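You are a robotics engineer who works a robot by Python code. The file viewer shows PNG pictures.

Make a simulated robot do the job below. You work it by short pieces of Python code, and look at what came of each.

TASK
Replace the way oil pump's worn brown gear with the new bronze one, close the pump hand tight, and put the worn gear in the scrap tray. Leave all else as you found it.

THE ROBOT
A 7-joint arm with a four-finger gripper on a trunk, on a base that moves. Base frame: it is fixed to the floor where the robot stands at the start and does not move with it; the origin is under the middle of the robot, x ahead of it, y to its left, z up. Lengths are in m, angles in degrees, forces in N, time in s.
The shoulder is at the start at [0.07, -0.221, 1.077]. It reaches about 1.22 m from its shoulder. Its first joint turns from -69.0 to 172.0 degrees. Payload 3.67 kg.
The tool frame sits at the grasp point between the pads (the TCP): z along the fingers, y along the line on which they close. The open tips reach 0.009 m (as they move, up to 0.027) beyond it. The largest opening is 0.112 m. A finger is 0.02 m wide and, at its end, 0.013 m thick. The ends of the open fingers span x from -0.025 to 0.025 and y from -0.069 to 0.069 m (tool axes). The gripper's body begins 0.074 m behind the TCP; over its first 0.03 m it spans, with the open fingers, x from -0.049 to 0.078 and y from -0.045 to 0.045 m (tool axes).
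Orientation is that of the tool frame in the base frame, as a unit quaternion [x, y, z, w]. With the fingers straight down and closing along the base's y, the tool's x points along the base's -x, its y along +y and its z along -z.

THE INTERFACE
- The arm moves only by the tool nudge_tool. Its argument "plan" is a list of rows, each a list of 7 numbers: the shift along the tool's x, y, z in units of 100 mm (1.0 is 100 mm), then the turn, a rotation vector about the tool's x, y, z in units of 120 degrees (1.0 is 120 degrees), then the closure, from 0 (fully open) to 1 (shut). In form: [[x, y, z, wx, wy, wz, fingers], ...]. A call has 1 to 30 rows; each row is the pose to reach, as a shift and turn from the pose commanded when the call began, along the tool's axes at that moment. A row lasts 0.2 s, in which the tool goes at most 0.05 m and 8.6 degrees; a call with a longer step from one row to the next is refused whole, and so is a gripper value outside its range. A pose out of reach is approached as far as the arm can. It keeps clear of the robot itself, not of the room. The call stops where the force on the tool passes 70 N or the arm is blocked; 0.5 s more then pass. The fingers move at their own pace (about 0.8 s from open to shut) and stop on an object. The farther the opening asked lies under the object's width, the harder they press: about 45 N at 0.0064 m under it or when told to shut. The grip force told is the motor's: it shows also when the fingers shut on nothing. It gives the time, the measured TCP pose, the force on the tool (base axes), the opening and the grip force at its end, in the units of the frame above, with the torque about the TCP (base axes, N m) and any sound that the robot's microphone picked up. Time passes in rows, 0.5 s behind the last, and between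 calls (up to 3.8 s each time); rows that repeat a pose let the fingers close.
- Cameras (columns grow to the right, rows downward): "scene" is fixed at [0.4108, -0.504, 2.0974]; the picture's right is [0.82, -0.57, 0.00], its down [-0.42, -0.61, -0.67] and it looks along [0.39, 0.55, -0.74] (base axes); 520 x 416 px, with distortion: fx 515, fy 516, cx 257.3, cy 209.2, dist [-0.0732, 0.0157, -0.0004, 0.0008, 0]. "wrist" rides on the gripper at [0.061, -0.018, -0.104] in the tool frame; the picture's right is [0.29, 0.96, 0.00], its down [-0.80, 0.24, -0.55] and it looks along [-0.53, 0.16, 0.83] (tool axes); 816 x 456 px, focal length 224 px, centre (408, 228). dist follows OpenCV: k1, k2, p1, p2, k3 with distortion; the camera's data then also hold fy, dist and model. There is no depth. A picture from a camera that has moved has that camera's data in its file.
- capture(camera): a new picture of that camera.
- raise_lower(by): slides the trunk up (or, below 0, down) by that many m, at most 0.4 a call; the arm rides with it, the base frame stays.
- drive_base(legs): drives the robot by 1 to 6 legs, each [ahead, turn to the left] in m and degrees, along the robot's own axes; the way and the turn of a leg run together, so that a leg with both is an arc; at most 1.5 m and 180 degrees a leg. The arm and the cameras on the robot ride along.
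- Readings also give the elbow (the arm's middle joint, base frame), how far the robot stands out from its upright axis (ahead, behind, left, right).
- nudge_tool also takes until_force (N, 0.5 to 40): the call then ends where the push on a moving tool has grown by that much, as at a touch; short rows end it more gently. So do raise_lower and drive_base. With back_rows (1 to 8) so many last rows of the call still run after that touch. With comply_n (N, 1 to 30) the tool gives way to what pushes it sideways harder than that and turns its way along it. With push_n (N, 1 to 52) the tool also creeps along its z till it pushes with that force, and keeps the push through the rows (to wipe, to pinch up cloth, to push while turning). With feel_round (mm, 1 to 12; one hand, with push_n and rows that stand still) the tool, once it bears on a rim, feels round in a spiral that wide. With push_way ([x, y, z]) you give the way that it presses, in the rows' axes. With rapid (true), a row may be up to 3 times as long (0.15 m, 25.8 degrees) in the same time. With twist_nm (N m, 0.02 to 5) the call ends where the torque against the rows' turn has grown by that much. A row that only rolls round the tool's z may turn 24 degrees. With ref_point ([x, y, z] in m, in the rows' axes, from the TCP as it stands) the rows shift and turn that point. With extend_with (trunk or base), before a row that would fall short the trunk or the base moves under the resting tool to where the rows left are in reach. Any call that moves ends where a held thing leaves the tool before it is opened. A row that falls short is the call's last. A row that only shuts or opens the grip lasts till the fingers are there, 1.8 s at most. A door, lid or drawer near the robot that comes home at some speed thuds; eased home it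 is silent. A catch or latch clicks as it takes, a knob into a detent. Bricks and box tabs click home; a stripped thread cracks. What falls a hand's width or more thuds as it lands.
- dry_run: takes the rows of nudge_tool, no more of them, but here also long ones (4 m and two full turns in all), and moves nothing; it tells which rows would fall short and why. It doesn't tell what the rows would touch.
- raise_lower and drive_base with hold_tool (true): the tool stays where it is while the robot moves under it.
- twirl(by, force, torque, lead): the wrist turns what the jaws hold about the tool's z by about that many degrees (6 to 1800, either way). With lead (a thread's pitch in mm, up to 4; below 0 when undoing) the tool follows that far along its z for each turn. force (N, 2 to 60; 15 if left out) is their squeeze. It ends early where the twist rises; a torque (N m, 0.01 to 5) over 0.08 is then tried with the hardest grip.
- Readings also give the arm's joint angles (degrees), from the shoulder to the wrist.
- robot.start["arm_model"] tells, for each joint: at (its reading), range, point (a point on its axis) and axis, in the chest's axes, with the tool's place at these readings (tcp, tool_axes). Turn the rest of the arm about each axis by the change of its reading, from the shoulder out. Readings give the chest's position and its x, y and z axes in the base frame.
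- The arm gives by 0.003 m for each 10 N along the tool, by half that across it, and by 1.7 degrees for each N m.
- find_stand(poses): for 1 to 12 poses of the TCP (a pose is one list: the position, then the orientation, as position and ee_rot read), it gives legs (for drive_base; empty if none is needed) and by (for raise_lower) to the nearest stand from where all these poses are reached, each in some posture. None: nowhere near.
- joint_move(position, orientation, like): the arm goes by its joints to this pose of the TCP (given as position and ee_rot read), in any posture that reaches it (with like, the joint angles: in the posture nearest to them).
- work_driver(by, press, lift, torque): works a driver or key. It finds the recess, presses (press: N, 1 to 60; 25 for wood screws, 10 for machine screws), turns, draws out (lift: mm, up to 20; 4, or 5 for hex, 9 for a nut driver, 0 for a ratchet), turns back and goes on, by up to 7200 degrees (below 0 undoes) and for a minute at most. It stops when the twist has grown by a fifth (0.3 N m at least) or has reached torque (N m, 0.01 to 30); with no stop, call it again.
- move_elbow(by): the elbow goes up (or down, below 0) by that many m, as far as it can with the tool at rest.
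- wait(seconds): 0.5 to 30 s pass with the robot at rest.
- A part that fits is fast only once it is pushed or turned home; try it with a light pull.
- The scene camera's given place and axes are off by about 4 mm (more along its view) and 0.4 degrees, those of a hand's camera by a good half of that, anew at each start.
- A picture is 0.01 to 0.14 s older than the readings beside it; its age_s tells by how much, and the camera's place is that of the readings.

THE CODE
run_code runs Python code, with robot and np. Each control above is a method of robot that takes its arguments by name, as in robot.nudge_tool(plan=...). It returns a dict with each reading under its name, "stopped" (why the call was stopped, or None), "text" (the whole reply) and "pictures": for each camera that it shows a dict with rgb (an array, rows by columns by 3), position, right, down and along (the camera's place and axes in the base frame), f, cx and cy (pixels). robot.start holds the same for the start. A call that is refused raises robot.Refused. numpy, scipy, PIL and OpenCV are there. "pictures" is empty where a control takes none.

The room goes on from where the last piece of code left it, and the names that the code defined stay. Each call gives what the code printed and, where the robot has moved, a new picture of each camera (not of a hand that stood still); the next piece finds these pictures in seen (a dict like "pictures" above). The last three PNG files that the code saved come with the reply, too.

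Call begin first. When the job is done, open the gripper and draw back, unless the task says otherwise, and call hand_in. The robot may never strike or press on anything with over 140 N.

Request:
begin()

```text
The code runs in /workdir/runs/start0.
clock: 0.0
position: [0.493, 0.2669, 1.1002]
ee_rot: [0.001, 1.0, 0.0, -0.001]
force: [0.7, -0.2, -0.1]
wrist_torque: [-0.01, 0.0, 0.01]
grip_width: 0.1117
grip_force: 0.0
joint angles: [121.2, 3.1, 89.0, 101.3, 120.7, 84.9, -83.4]
elbow: [0.5173, -0.2143, 1.3493]
trunk travel left (down, up): [-0.525, 0.315]
robot x, y, heading: [0.0023, -0.0029, -0.1]
stands out: [0.601, 0.28, 0.345, 0.3]
chest position: [0.0003, -0.0003, 1.0766]
chest axes: [[1.0, 0.0, -0.0002], [0.0, 1.0, 0.0001], [0.0002, -0.0001, 1.0]]
at 0 s; pictures: scene, wrist
```

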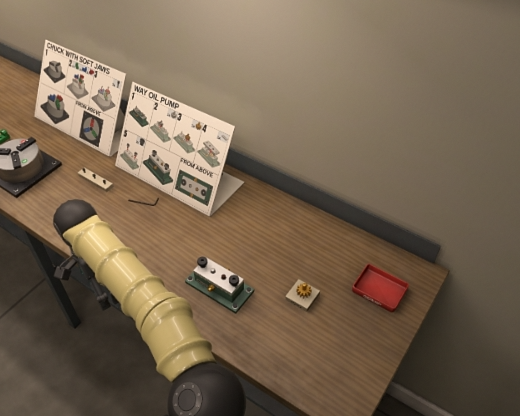

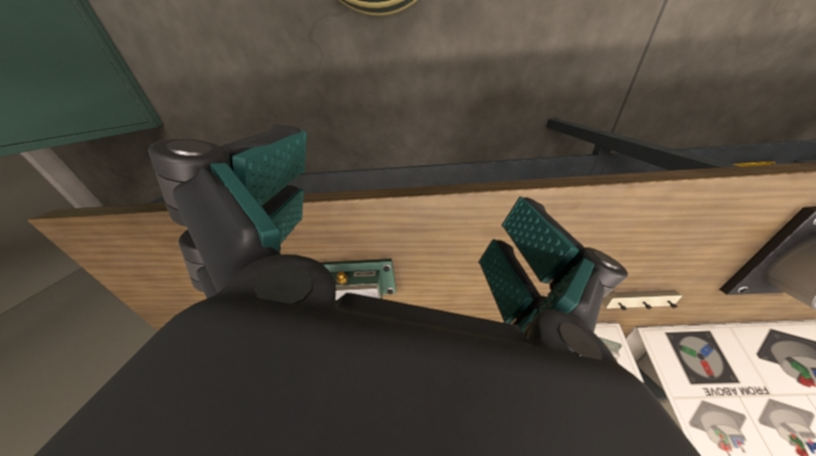

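```python
import cv2, json
from PIL import Image
s=robot.start
for k,v in s.items():
    if k!='pictures': print(k, v if k!='text' else '')
for c,p in s['pictures'].items():
    print(c,{k:v for k,v in p.items() if k!='rgb'})
im=s['pictures']['scene']['rgb']
Image.fromarray(im[70:225,105:255]).resize((1200,1240),Image.LANCZOS).save('a.png')
Image.fromarray(im[235:335,170:420]).resize((1500,600),Image.LANCZOS).save('b.png')
```

```text
stopped None
text 
clock 0.0
position [0.493, 0.2669, 1.1002]
ee_rot [0.001, 1.0, 0.0, -0.001]
force [0.7, -0.2, -0.1]
wrist_torque [-0.01, 0.0, 0.01]
grip_width 0.1117
grip_force 0.0
joint angles [121.2, 3.1, 89.0, 101.3, 120.7, 84.9, -83.4]
elbow [0.5173, -0.2143, 1.3493]
trunk travel left (down, up) [-0.525, 0.315]
robot x, y, heading [0.0023, -0.0029, -0.1]
stands out [0.601, 0.28, 0.345, 0.3]
chest position [0.0003, -0.0003, 1.0766]
chest axes [[1.0, 0.0, -0.0002], [0.0, 1.0, 0.0001], [0.0002, -0.0001, 1.0]]
arm_model {'at': [121.15, 3.12, 89.01, 101.32, 120.69, 84.93, -83.42], 'range': [[-66.0, 170.0], [-23.0, 147.0], [-147.0, 147.0], [2.0, 144.0], [-164.0, 164.0], [-115.0, 115.0], [-172.0, 172.0]], 'point': [[0.0698, -0.1361, 0.0001], [0.0698, -0.2214, 0.0001], [0.2031, -0.2299, 0.0807], [0.5161, -0.2132, 0.2693], [0.5298, -0.0559, 0.2744], [0.4928, 0.2671, 0.2455], [0.4929, 0.2671, 0.1905]], 'axis': [[0.0, -1.0, 0.0001], [0.5175, -0.0001, -0.8557], [0.8544, -0.0544, 0.5167], [-0.5166, 0.0173, 0.856], [-0.1132, 0.9896, -0.0883], [-0.9935, -0.1137, -0.001], [0.001, 0.0001, -1.0]], 'slides': [False, False, False, False, False, False, False], 'tcp': [0.493, 0.2671, 0.024], 'tool_axes': [[-1.0, 0.0008, -0.001], [0.0008, 1.0, 0.0001], [0.001, 0.0001, -1.0]]}
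scene {'position': array([ 0.4108, -0.504 ,  2.0974]), 'right': array([ 0.819 , -0.5738,  0.    ]), 'down': array([-0.4242, -0.6055, -0.6734]), 'along': array([ 0.3864,  0.5515, -0.7393]), 'f': 515.0, 'cx': 257.3, 'cy': 209.2, 'fy': 516.0, 'dist': array([-0.0732,  0.0157, -0.0004,  0.0008,  0.    ]), 'model': 'radial', 'age_s': 0.036}
wrist {'position': array([0.4337, 0.2498, 1.2035]), 'right': array([-0.2859,  0.9582,  0.0011]), 'down': array([0.7978, 0.2374, 0.5542]), 'along': array([ 0.5308,  0.1594, -0.8324]), 'f': 224.1, 'cx': 408.0, 'cy': 228.0, 'age_s': 0.04}
at 0 s; pictures: a.png, b.png
```

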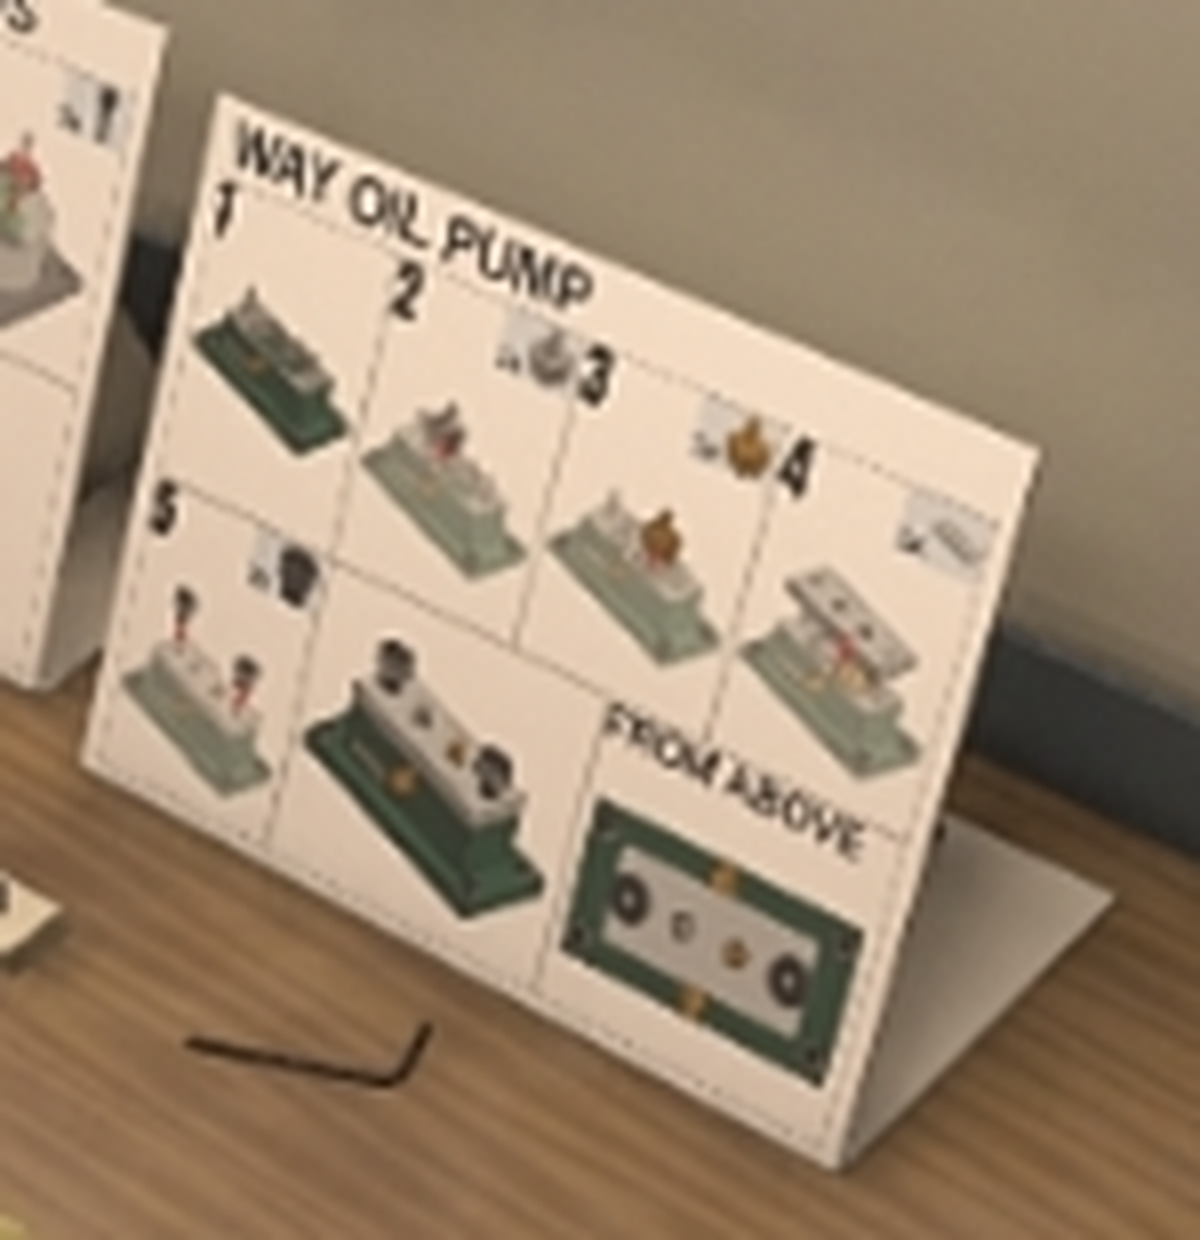

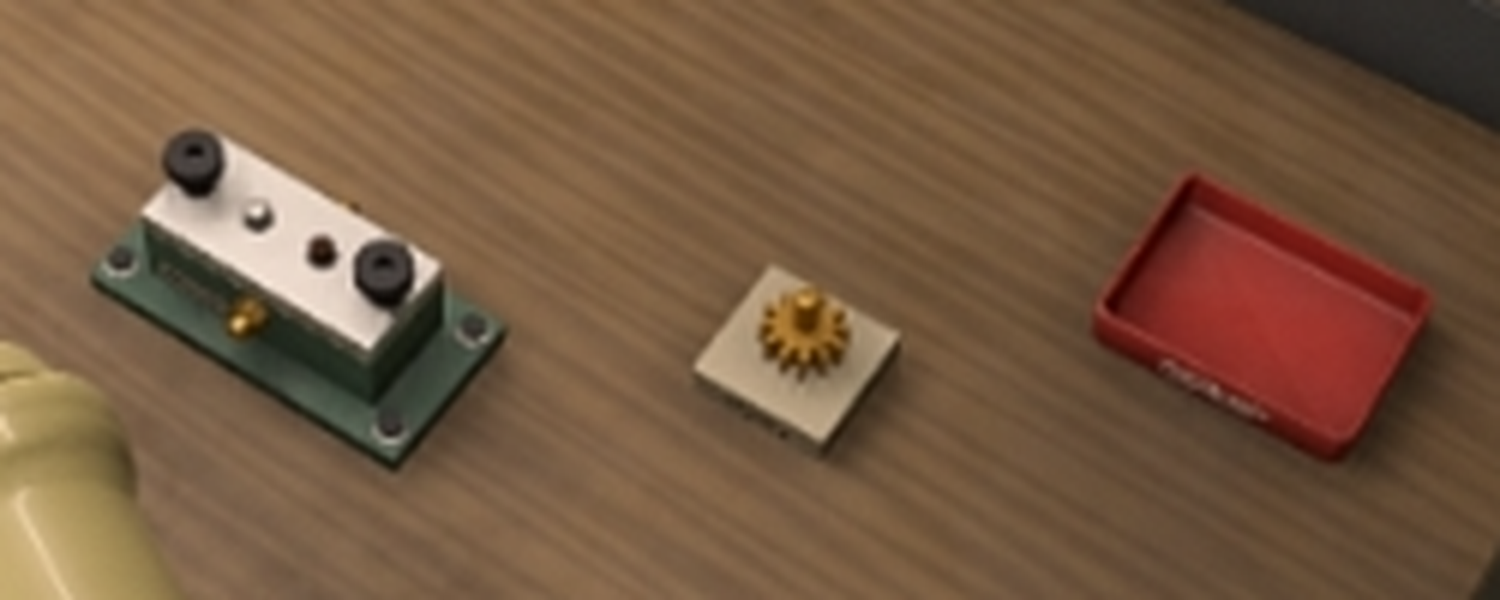

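```python
from scipy.spatial.transform import Rotation as Rot
np.set_printoptions(precision=4,suppress=True)
def ray(p,u,v):
    if 'dist' in p:
        K=np.array([[p['f'],0,p['cx']],[0,p.get('fy',p['f']),p['cy']],[0,0,1]])
        x,y=cv2.undistortPoints(np.array([[[u,v]]],float),K,np.array(p['dist'])).ravel()
    else:
        x,y=(u-p['cx'])/p['f'],(v-p['cy'])/p['f']
    d=np.array(p['along'])+x*np.array(p['right'])+y*np.array(p['down'])
    return np.array(p['position']),d/np.linalg.norm(d)
def onz(p,u,v,z):
    o,d=ray(p,u,v); return o+d*(z-o[2])/d[2]
def proj(p,X):
    X=np.atleast_2d(X)-p['position']
    c=np.stack([X@p['right'],X@p['down'],X@p['along']],1)
    if 'dist' in p:
        K=np.array([[p['f'],0,p['cx']],[0,p.get('fy',p['f']),p['cy']],[0,0,1]])
        return cv2.projectPoints(c,np.zeros(3),np.zeros(3),K,np.array(p['dist']))[0].reshape(-1,2)
    return np.stack([p['cx']+p['f']*c[:,0]/c[:,2],p['cy']+p['f']*c[:,1]/c[:,2]],1)
def tri(obs):
    A=np.zeros((3,3));b=np.zeros(3)
    for p,u,v in obs:
        o,d=ray(p,u,v);M=np.eye(3)-np.outer(d,d);A+=M;b+=M@o
    X=np.linalg.solve(A,b)
    return X,[ (proj(p,X)[0]-[u,v]).round(1) for p,u,v in obs]
S0=s['pictures']['scene'];W0=s['pictures']['wrist']
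print(tri([(S0,185,281.3),(W0,392,259)]))
print(tri([(S0,210.3,288.7),(W0,342,279)]))
for z in (0.8,0.85):
  for n,uv in dict(nutL=(202,260.5),nutR=(233.5,279),gear=(304,290),tray=(380,287),corner=(449,270)).items():
    print(n,onz(S0,*uv,z))
```

```text
(array([0.7231, 0.303 , 0.8709]), [array([ 0. , -0.6]), array([-0.4, -0.8])])
(array([0.7599, 0.2188, 0.9099]), [array([ 0.1, -1.5]), array([-1., -2.])])
nutL [0.8227 0.3856 0.8   ]
nutR [0.8654 0.2708 0.8   ]
gear [1.0161 0.1168 0.8   ]
tray [ 1.2099 -0.0071  0.8   ]
corner [ 1.4301 -0.0867  0.8   ]
nutL [0.8069 0.3513 0.85  ]
nutR [0.8478 0.241  0.85  ]
gear [0.9928 0.0928 0.85  ]
tray [ 1.1791 -0.0263  0.85  ]
corner [ 1.3908 -0.1028  0.85  ]
at 0 s; pictures: none, as the robot has not moved
```

```python
for uv in [(28,220),(400,195),(815,168)]: print(onz(W0,*uv,0.86))
for uv in [(548,122),(600,152),(160,128)]: print(onz(W0,*uv,0.0))
q=[0,1,0,0]
r=robot.find_stand(poses=[[0.78,0.30,0.95]+q,[0.80,0.17,0.95]+q,[0.98,0.08,0.9]+q,[1.17,-0.03,0.88]+q,[1.17,-0.03,1.05]+q,[0.7,0.3,1.1]+q])
print(r)
```

```text
[ 0.8307 -0.343   0.86  ]
[0.5929 0.2837 0.86  ]
[0.3628 0.8942 0.86  ]
[0.406  0.9602 0.    ]
[0.4518 1.3121 0.    ]
[ 0.9806 -0.8713  0.    ]
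{'stopped': None, 'text': 'legs: [[0.375, 0.0]]\nby: 0.0', 'legs': [[0.375, 0.0]], 'by': 0.0, 'pictures': {}}
at 0 s; pictures: scene, wrist
```

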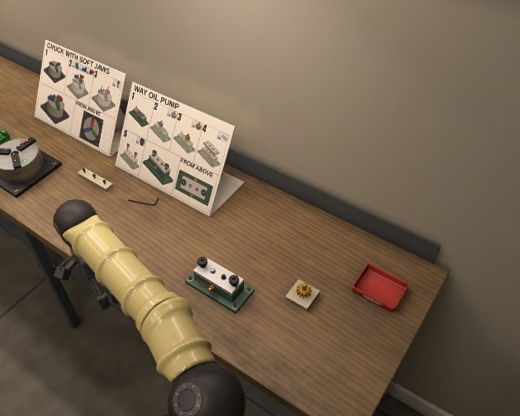

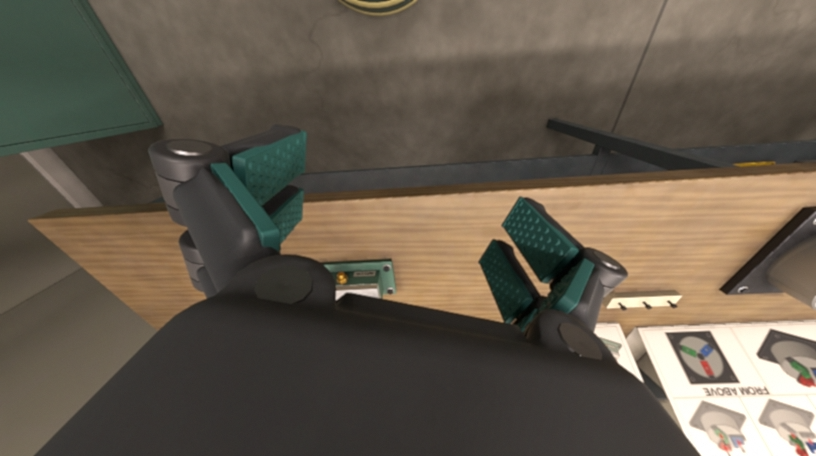

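```python
r=robot.drive_base(legs=[[0.30,0]])
print(r['text'])
```

```text
clock: 2.1
position: [0.7887, 0.2651, 1.1012]
ee_rot: [0.003, 1.0, 0.0, 0.001]
force: [-1.6, -0.9, -0.3]
wrist_torque: [0.01, -0.02, 0.01]
grip_width: 0.1117
grip_force: 0.0
joint angles: [121.2, 3.1, 89.0, 101.3, 120.7, 84.9, -83.4]
elbow: [0.8106, -0.2157, 1.3473]
trunk travel left (down, up): [-0.525, 0.315]
robot x, y, heading: [0.2954, 0.0003, -0.5]
stands out: [0.6, 0.28, 0.345, 0.3]
chest position: [0.2954, -0.002, 1.0772]
chest axes: [[1.0, -0.0044, 0.0009], [0.0044, 1.0, 0.0001], [-0.0009, -0.0001, 1.0]]
at 2 s; pictures: scene, wrist
```

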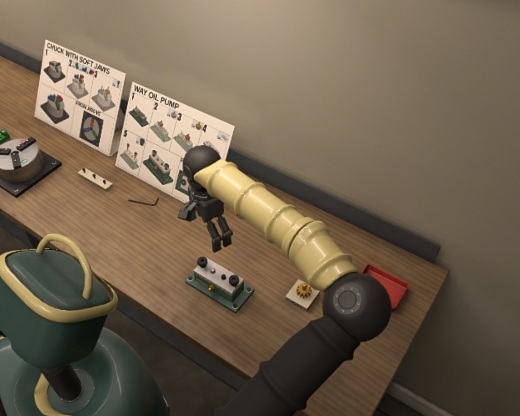

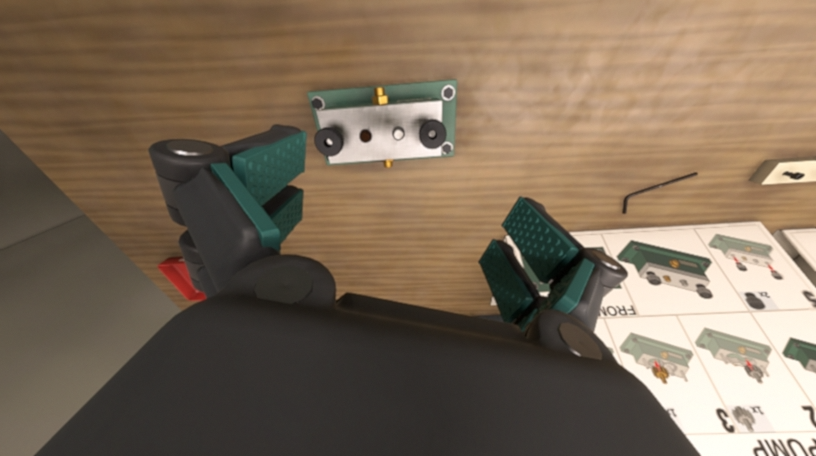

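```python
last=r
def pose(r=None):
    r=r or last
    return np.array(r['position'],float),Rot.from_quat(r['ee_rot'])
def Rdown(yaw):  # yaw (deg) about base z from the start's orientation
    return Rot.from_euler('z',yaw,degrees=True)*Rot.from_quat([0,1,0,0])
def brief(r):
    p,R=pose(r); M=R.as_matrix()
    yaw=np.degrees(np.arctan2(-M[1,0],-M[0,0]))
    print('t',r['clock'],'p',p,'yaw %.1f'%yaw,'z',M[:,2],'F',r['force'],'T',r['wrist_torque'],'w',r['grip_width'],r['grip_force'],'stop',r['stopped'],'J',r['joint angles'])
    for k in r:
        if k not in s and k not in('pictures',): print('  ',k,':',r[k])
G=0.0
def rows_to(p,R,g=None,step=0.03,astep=7.5,p0=None,R0=None):
    if p0 is None: p0,R0=pose()
    g=G if g is None else g
    d=R0.inv().apply(np.array(p)-p0); w=(R0.inv()*R).as_rotvec()
    n=int(max(1,np.ceil(np.linalg.norm(d)/step),np.ceil(np.degrees(np.linalg.norm(w))/astep)))
    return [list(d*10*i/n)+list(np.degrees(w)/120*i/n)+[g] for i in range(1,n+1)]
def nudge(rows,quiet=False,**kw):
    global last,G
    last=robot.nudge_tool(plan=[[float(x) for x in r] for r in rows],**kw); G=rows[-1][6]
    if not quiet: brief(last)
    return last
def goto(p,R=None,g=None,step=0.03,astep=7.5,quiet=False,**kw):
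    R=R if R is not None else pose()[1]
    rows=rows_to(p,R,g,step,astep)
    while len(rows)>30:
        nudge(rows[:30],quiet=True,**kw)
        if last['stopped']: brief(last); return last
        rows=rows_to(p,R,g,step,astep)
    return nudge(rows,quiet=quiet,**kw)
def cap(c='wrist'):
    return robot.capture(camera=c)['pictures'][c]
def crop(p,box,k,name,marks=None):
    x0,y0,x1,y1=[int(v) for v in box]
    im=Image.fromarray(p['rgb']).crop((x0,y0,x1,y1)).resize(((x1-x0)*k,(y1-y0)*k),Image.BICUBIC)
    a=np.array(im)
    if marks is not None:
        for u,v in marks:
            cv2.circle(a,(int((u-x0+.5)*k),int((v-y0+.5)*k)),2,(255,0,0),-1)
    Image.fromarray(a).save(name)
W1=seen['wrist']
print({k:v for k,v in W1.items() if k!='rgb'})
crop(W1,(290,65,470,185),7,'a.png')
for n,a,b in [('nutL',(202.3,260.3),(432,133.5)),('nutR',(233.7,278.6),(328,142)),('shS',(212.7,270),(398,134)),('shB',(223.2,276.5),(365,135.5)),('corner',(185,281.3),(456,80)),('corner',(235.5,312.3),(308,92))]:
    print(n,tri([(S0,*a),(W1,*b)]))
```

```text
{'position': array([0.7277, 0.248 , 1.2054]), 'right': array([-0.2839,  0.9588, -0.0003]), 'down': array([0.7971, 0.2362, 0.5557]), 'along': array([ 0.5329,  0.1575, -0.8313]), 'f': 224.1, 'cx': 408.0, 'cy': 228.0, 'age_s': 0.027}
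nutL (array([0.7724, 0.2856, 0.9475]), [array([-1.6,  0.5]), array([-2.5,  3.8])])
nutR (array([0.8105, 0.1807, 0.9515]), [array([-0.8,  0.6]), array([-0.6,  2.6])])
shS (array([0.7856, 0.2514, 0.9303]), [array([-1.1,  0.5]), array([-1.2,  2.7])])
shB (array([0.7976, 0.2155, 0.9311]), [array([-0.9,  0.6]), array([-0.9,  2.6])])
corner (array([0.7171, 0.3024, 0.8741]), [array([-1.8, -0.1]), array([-3.5,  3.3])])
corner (array([0.7801, 0.1309, 0.8765]), [array([-0.9,  0.5]), array([-0.7,  2.3])])
at 2 s; pictures: a.png
```

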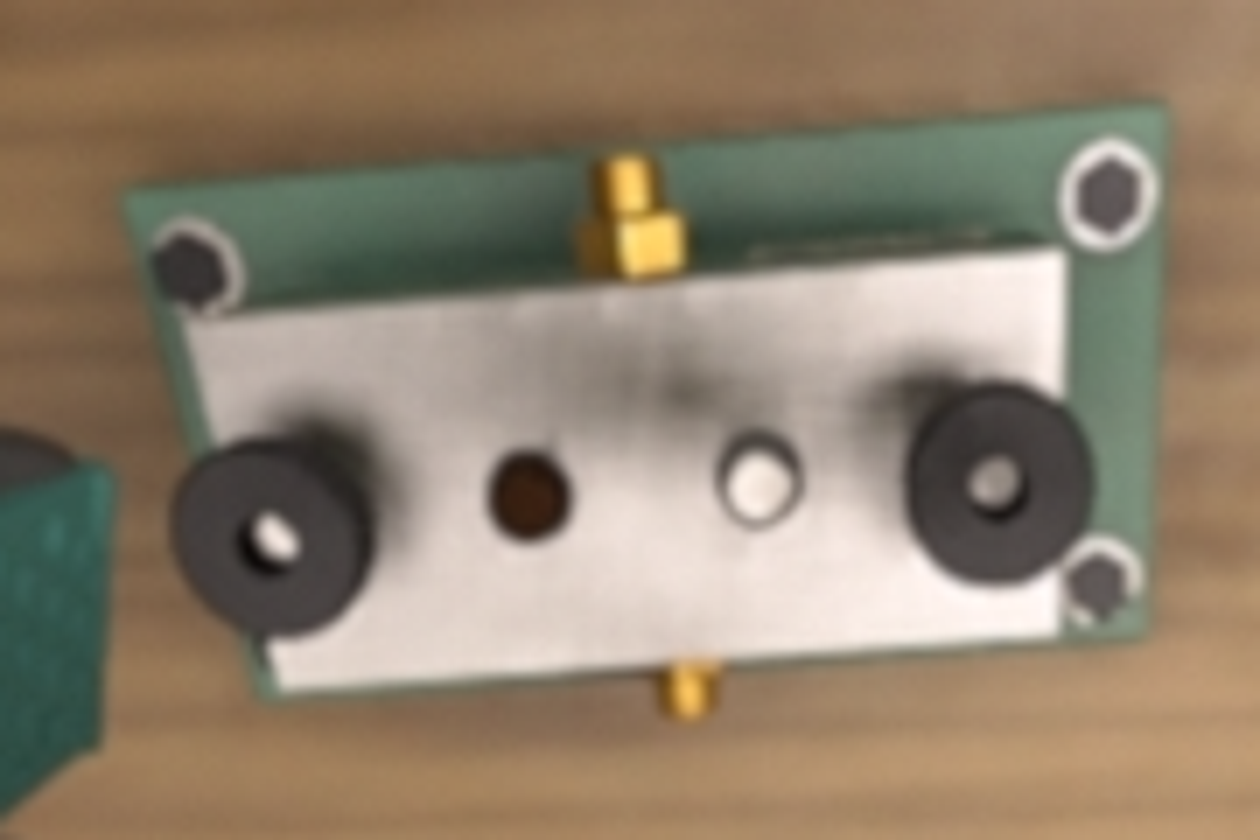

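```python
for uv in [(211,215),(116,166)]: print(onz(S0,*uv,0.865))
print(tri([(S0,116,166),(W1,760,222)]))
R=Rdown(20)*Rot.from_euler('y',0,degrees=True)
R=Rot.from_euler('z',20,degrees=True)*Rot.from_euler('y',-35,degrees=True)*Rot.from_quat([0,1,0,0])
print(R.as_matrix())
print(robot.dry_run(plan=rows_to([0.76,0.53,1.10],R,0))['text'])
```

```text
[0.9189 0.48   0.865 ]
[0.7645 0.8699 0.865 ]
(array([0.7498, 0.8121, 0.9171]), [array([ 0. , -0.1]), array([ 0.1, -0.2])])
[[-0.7698 -0.342   0.539 ]
 [-0.2802  0.9397  0.1962]
 [-0.5736 -0.     -0.8192]]
would fall short: row 9 (row 9: joint 2 at its end (1 is at the shoulder); short by 0.01 m and 1.0 degrees; no clear posture reaches the last pose from here; it does with the base -0.1 m ahead and 0.0 to the left and the trunk moved by 0.15; it does with the tool turned by [5.0, 13.0, 6.0] degrees about the base axes; with extend_with the robot looks for a place from which the rows are in reach)
at 2 s; pictures: scene, wrist
```

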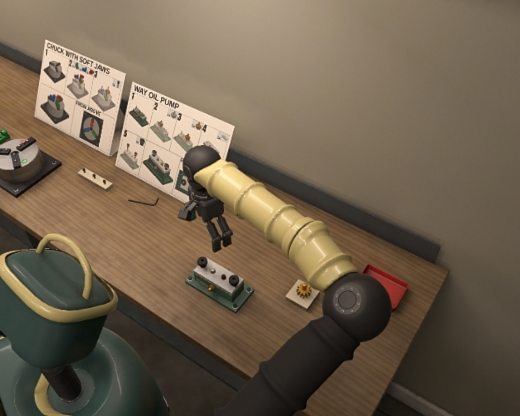

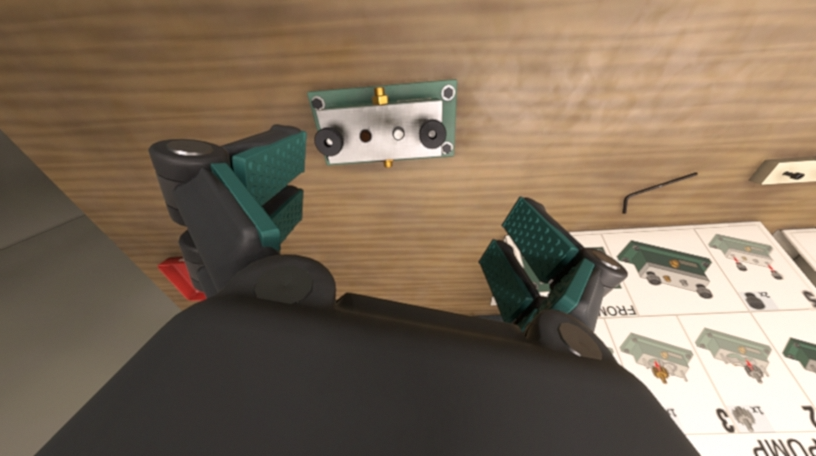

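```python
R=Rot.from_euler('z',42,degrees=True)*Rot.from_euler('y',-38,degrees=True)*Rot.from_quat([0,1,0,0])
pp=[0.77,0.53,1.11]
d=robot.dry_run(plan=rows_to(pp,R,0));print(d['text'])
if 'short' not in d['text']:
    goto(pp,R)
    W=cap(); Image.fromarray(W['rgb'][::-1,::-1]).resize((1632,912),Image.BICUBIC).save('a.png')
```

```text
every row is in reach
t 4.4 p [0.7718 0.5307 1.1093] yaw 41.9 z [ 0.4542  0.4153 -0.7882] F [0.6, 0.2, 0.3] T [0.03, -0.02, 0.02] w 0.1117 0.0 stop None J [125.1, -18.0, 89.4, 90.3, 86.6, 64.5, -105.4]
   joints allow a turn about the tool's z of : [280.0, -60.0]
at 4 s; pictures: scene, wrist, a.png
```

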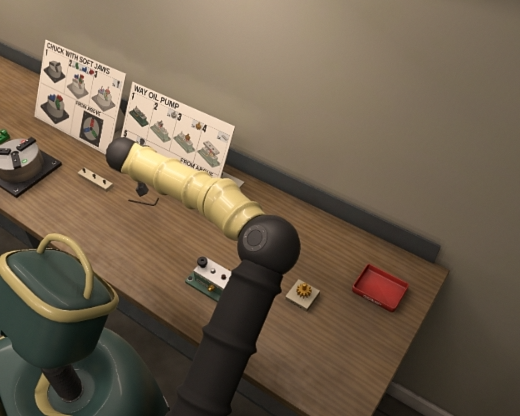

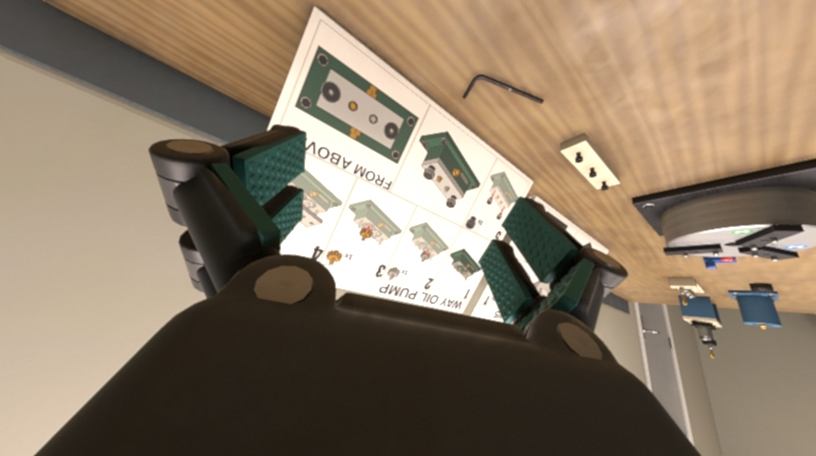

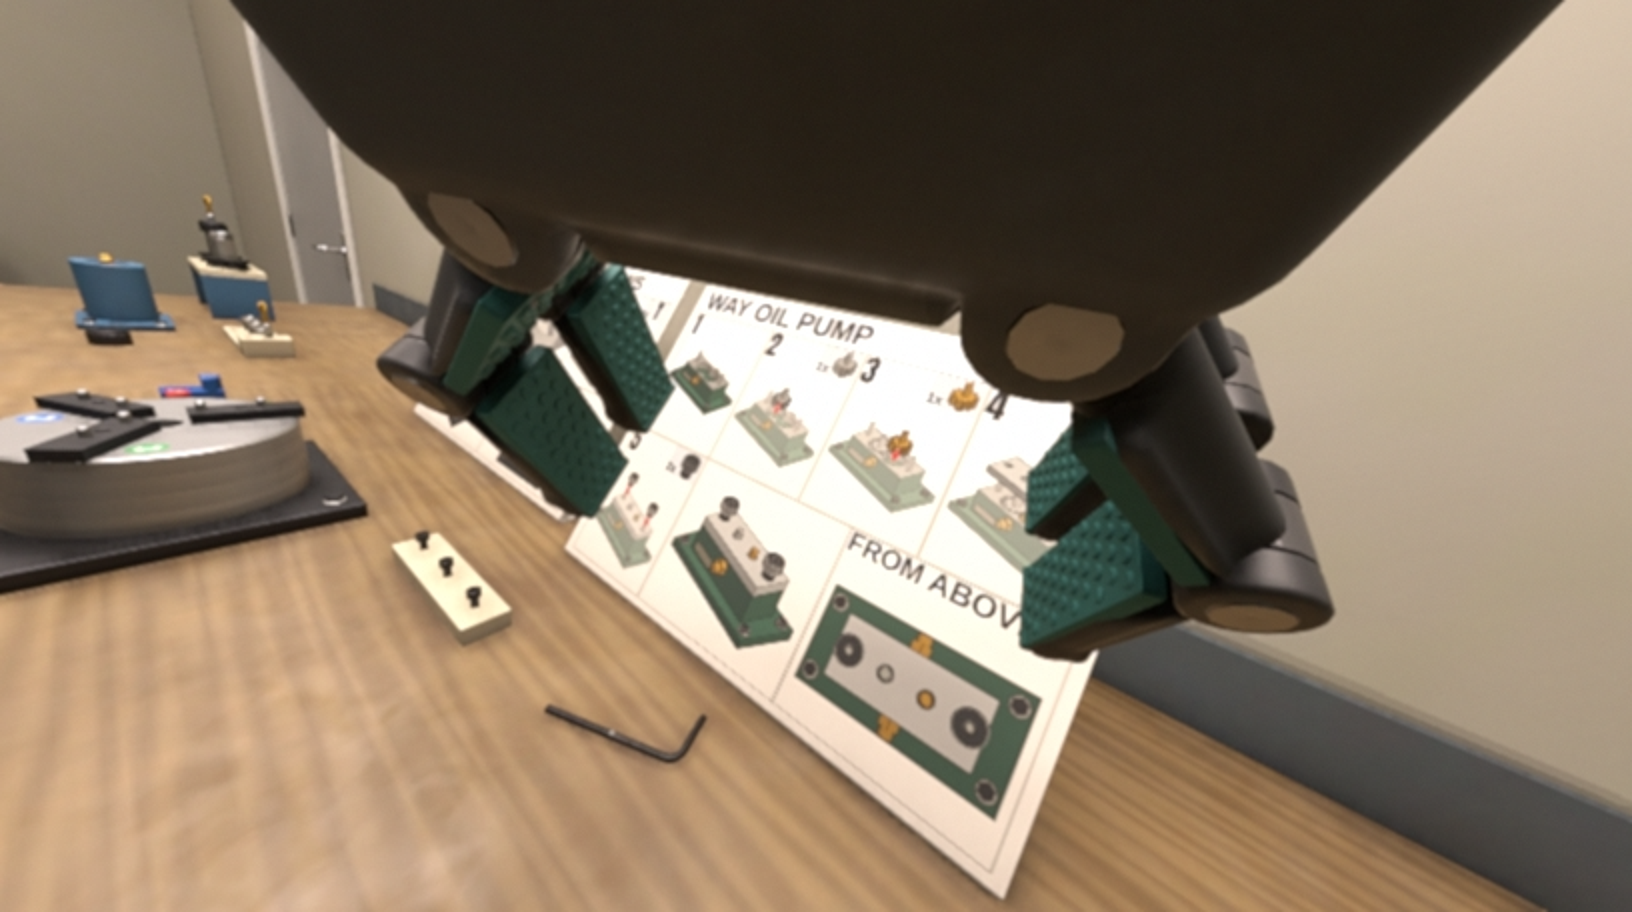

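```python
crop(W,(270,30,540,310),5,'c.png')
Image.open('c.png').rotate(180).save('c.png')
goto([0.79,0.24,1.10],Rdown(20))
goto([0.80,0.24,1.03],Rdown(20))
V=[cap()]
crop(V[0],(250,30,560,280),5,'a.png')
nudge([[0,0,0,0,0,0,0.9]])
Wc=cap();crop(Wc,(250,100,560,330),5,'b.png')
nudge([[0,0,0,0,0,0,0.0]])
```

```text
t 6.9 p [0.7889 0.2386 1.0997] yaw 19.9 z [ 0.0056  0.003  -1.    ] F [-0.8, -0.1, 0.1] T [-0.05, -0.01, -0.03] w 0.1117 0.2 stop None J [119.5, 5.9, 90.7, 104.3, 119.0, 86.4, -102.6]
   joints allow a turn about the tool's z of : [310.0, -80.0]
t 8.0 p [0.8007 0.2398 1.0314] yaw 19.9 z [-0.0009 -0.0063 -1.    ] F [-0.1, -0.4, 0.5] T [0.03, 0.02, 0.01] w 0.1117 0.2 stop None J [116.2, 5.3, 86.3, 106.1, 115.0, 82.2, -102.0]
   joints allow a turn about the tool's z of : [310.0, -70.0]
t 9.0 p [0.8002 0.2403 1.0315] yaw 20.0 z [-0.0045 -0.0089 -1.    ] F [0.1, 0.3, 0.3] T [-0.01, 0.04, 0.01] w 0.0109 0.0 stop None J [116.2, 5.1, 86.3, 105.9, 115.3, 82.5, -102.1]
   mean force : [-0.19, -0.1, 0.17]
   joints allow a turn about the tool's z of : [310.0, -70.0]
t 10.0 p [0.8005 0.24   1.0319] yaw 20.1 z [-0.0049 -0.007  -1.    ] F [0.4, -1.6, -0.3] T [0.05, -0.01, 0.0] w 0.112 0.2 stop None J [116.2, 5.2, 86.3, 105.8, 115.3, 82.5, -102.2]
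   mean force : [-0.1, 0.12, 0.21]
   joints allow a turn about the tool's z of : [310.0, -70.0]
at 10 s; pictures: scene, wrist, c.png, a.png, b.png
```

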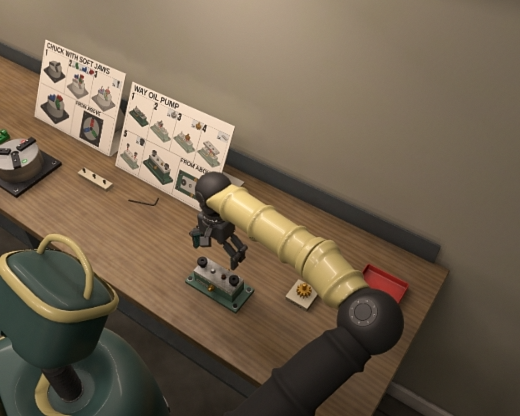

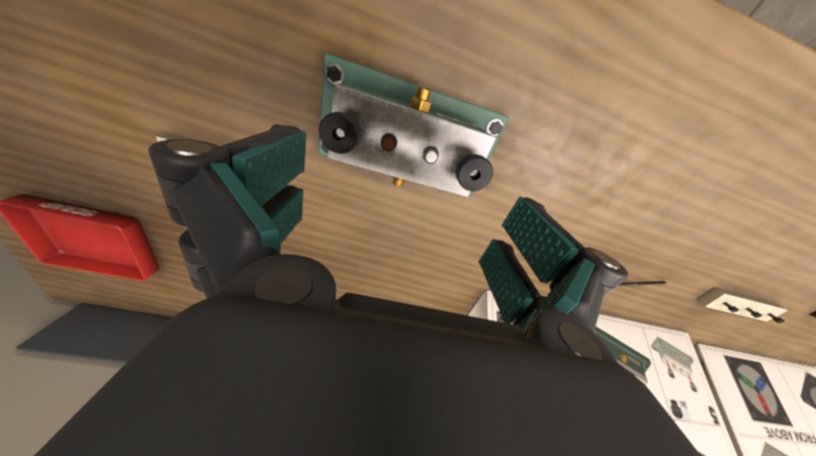

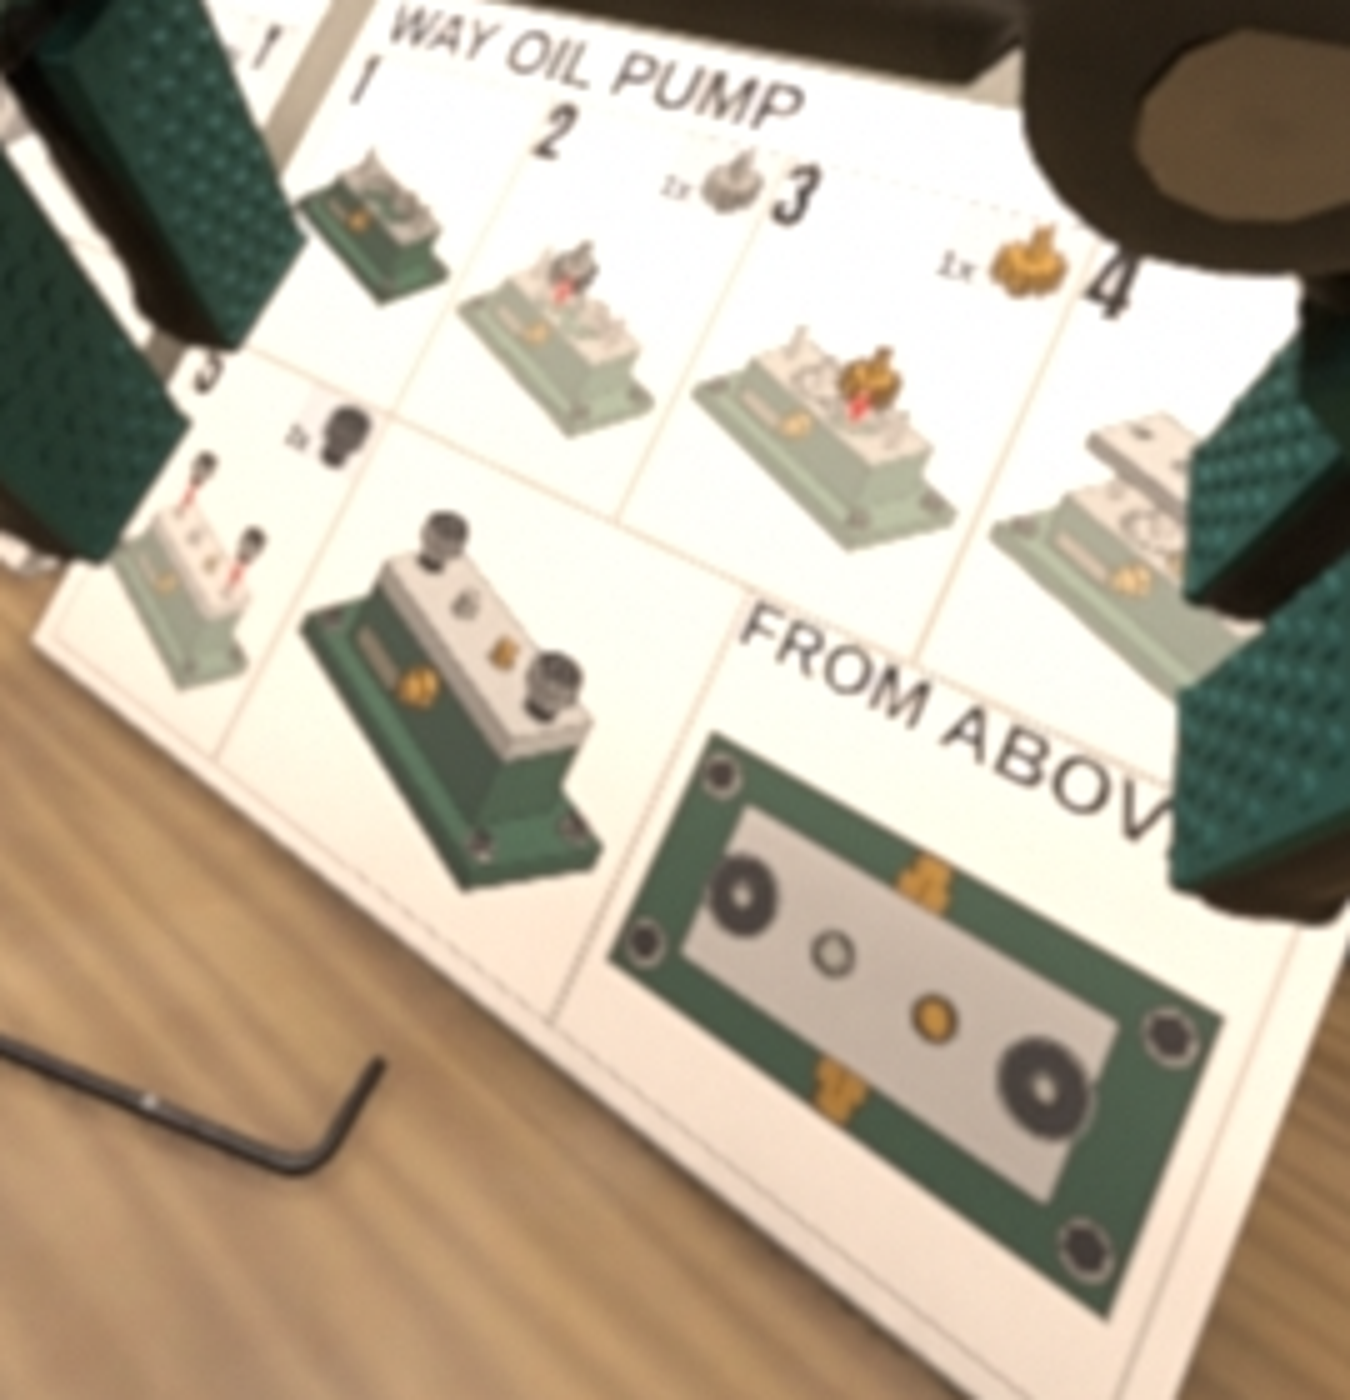

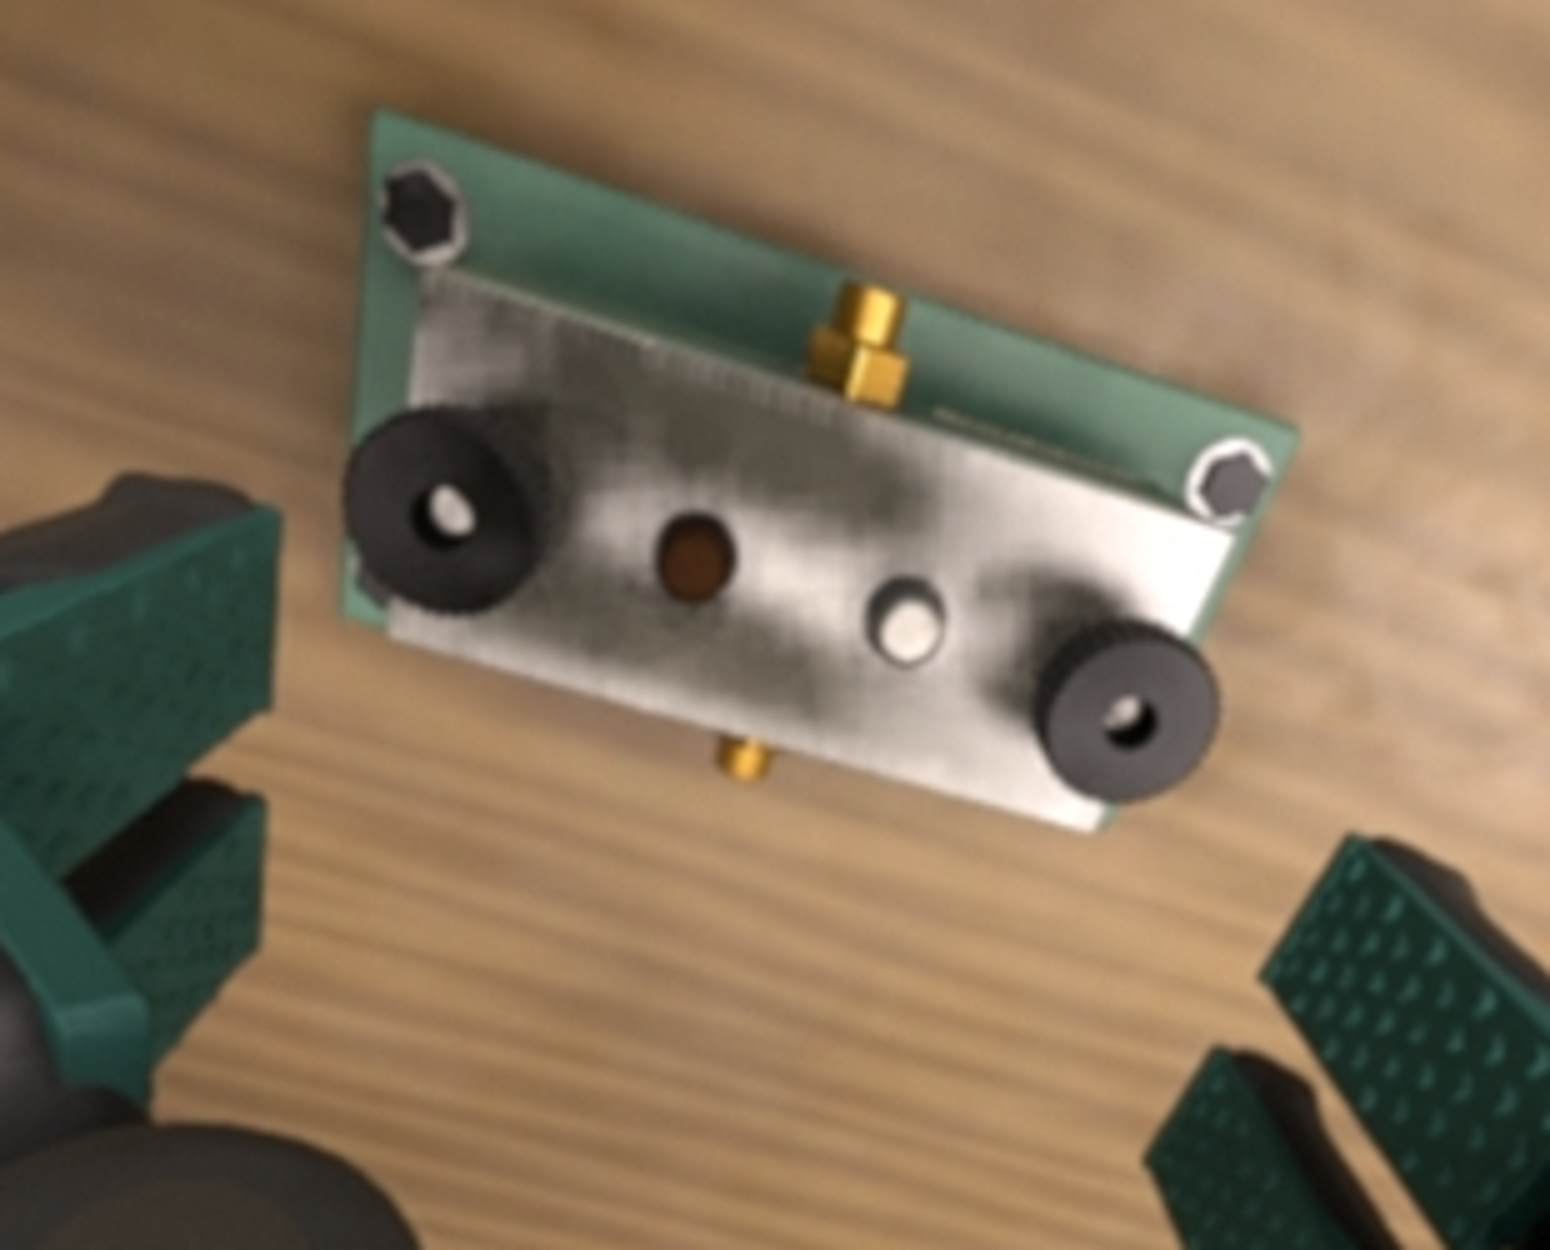

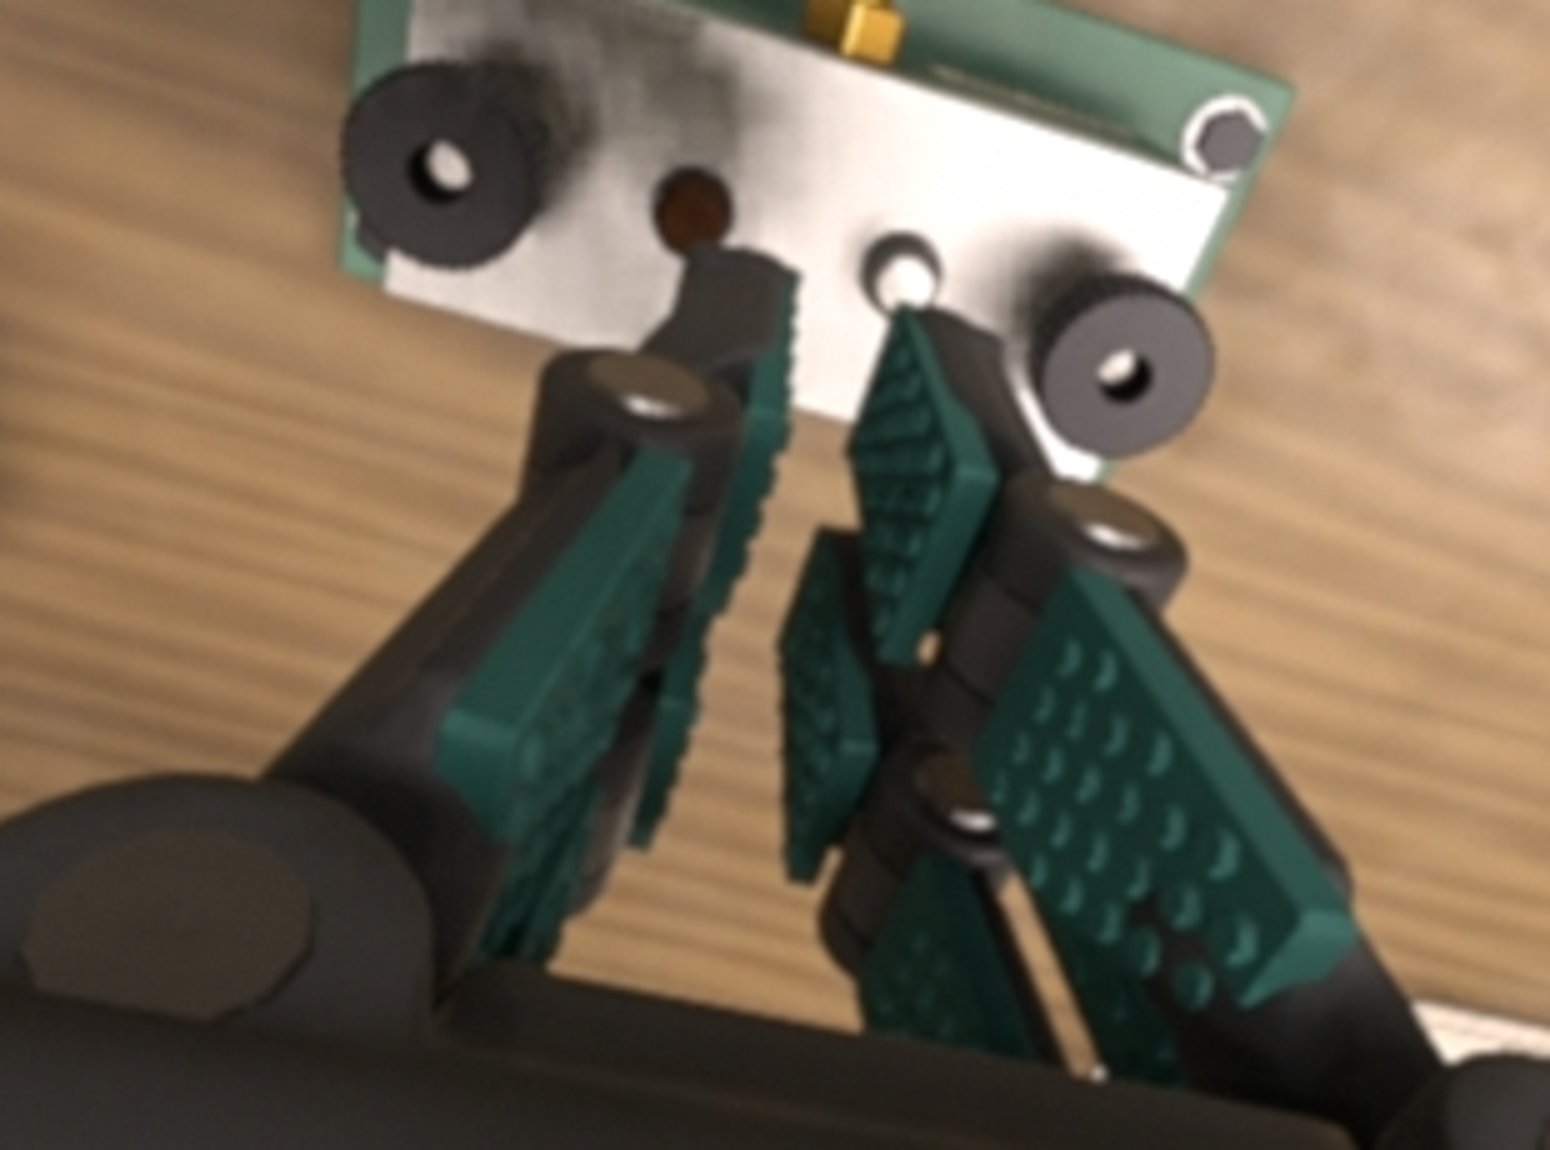

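```python
def snap():
    r=robot.capture(camera='wrist'); p=r['pictures']['wrist']
    p['tcp']=np.array(last['position']);p['q']=np.array(last['ee_rot']);return p
V[0]['tcp']=np.array([0.8007,0.2398,1.0314])
C=np.array([0.791,0.233])
def viewpose(yaw,z,off=0.0):
    R=Rdown(yaw); return np.r_[C,z]-R.apply([off,0,0]),R
V=[]
for yaw,z,off in [(20,1.0,0.0),(20,1.02,-0.04),(-25,1.0,0),(-70,1.01,0.0),(-115,1.0,0),(-160,1.0,0),(-160,1.02,-0.04)]:
    p,R=viewpose(yaw,z,off)
    goto(p,R,astep=8); robot.wait(seconds=0.5)
    V.append(snap())
def sheet(Vs,box,k,name,cols=2):
    x0,y0,x1,y1=box
    ims=[np.array(Image.fromarray(v['rgb']).crop(box).resize(((x1-x0)*k,(y1-y0)*k),Image.BICUBIC)) for v in Vs]
    while len(ims)%cols: ims.append(ims[0]*0)
    Image.fromarray(np.vstack([np.hstack(ims[i:i+cols]) for i in range(0,len(ims),cols)])).save(name)
sheet(V,(258,20,558,300),2,'a.png',3)
```

```text
t 10.8 p [0.7905 0.2322 1.0002] yaw 19.9 z [ 0.  0. -1.] F [0.0, 0.2, 0.5] T [0.05, -0.03, -0.01] w 0.112 0.0 stop None J [114.9, 5.8, 84.6, 109.2, 112.8, 79.9, -100.1]
   joints allow a turn about the tool's z of : [310.0, -70.0]
t 12.2 p [0.7543 0.2189 1.0192] yaw 19.9 z [ 0.0023 -0.0016 -1.    ] F [-0.1, 1.1, -0.2] T [-0.02, -0.01, 0.01] w 0.112 0.1 stop None J [116.9, 6.9, 86.7, 113.3, 114.7, 80.0, -96.8]
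   joints allow a turn about the tool's z of : [310.0, -80.0]
t 14.2 p [0.7903 0.2349 1.0007] yaw -25.3 z [ 0.  0. -1.] F [-0.1, 0.1, -0.3] T [-0.05, -0.04, 0.0] w 0.112 0.0 stop None J [120.8, 4.8, 79.5, 109.0, 117.7, 74.1, -57.6]
   joints allow a turn about the tool's z of : [260.0, -120.0]
t 16.4 p [0.7916 0.231  1.0097] yaw -69.9 z [-0.0005  0.0028 -1.    ] F [-0.6, -0.9, -0.1] T [-0.01, 0.02, 0.01] w 0.112 0.0 stop None J [128.0, 3.7, 73.9, 108.9, 124.2, 68.2, -17.5]
   joints allow a turn about the tool's z of : [220.0, -160.0]
t 18.4 p [0.7896 0.2341 0.9994] yaw -115.1 z [-0.0028  0.0006 -1.    ] F [-0.7, -0.2, 1.3] T [-0.01, -0.05, 0.01] w 0.112 0.0 stop None J [135.2, 0.5, 66.6, 109.1, 132.1, 60.5, 22.0]
   joints allow a turn about the tool's z of : [170.0, -210.0]
t 20.6 p [0.7917 0.233  1.    ] yaw -159.6 z [-0.0039 -0.0007 -1.    ] F [-0.2, -0.3, -0.3] T [-0.02, 0.0, 0.01] w 0.112 0.1 stop None J [143.8, -4.0, 59.2, 109.0, 143.5, 53.6, 57.5]
   joints allow a turn about the tool's z of : [130.0, -250.0]
t 21.9 p [0.8262 0.2455 1.0194] yaw -160.1 z [ 0.0086 -0.0026 -1.    ] F [-0.4, -0.8, 0.3] T [-0.01, 0.0, -0.04] w 0.112 0.0 stop None J [142.2, -4.2, 59.1, 103.4, 143.5, 57.5, 55.2]
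   joints allow a turn about the tool's z of : [130.0, -250.0]
at 22 s; pictures: scene, wrist, a.png
```

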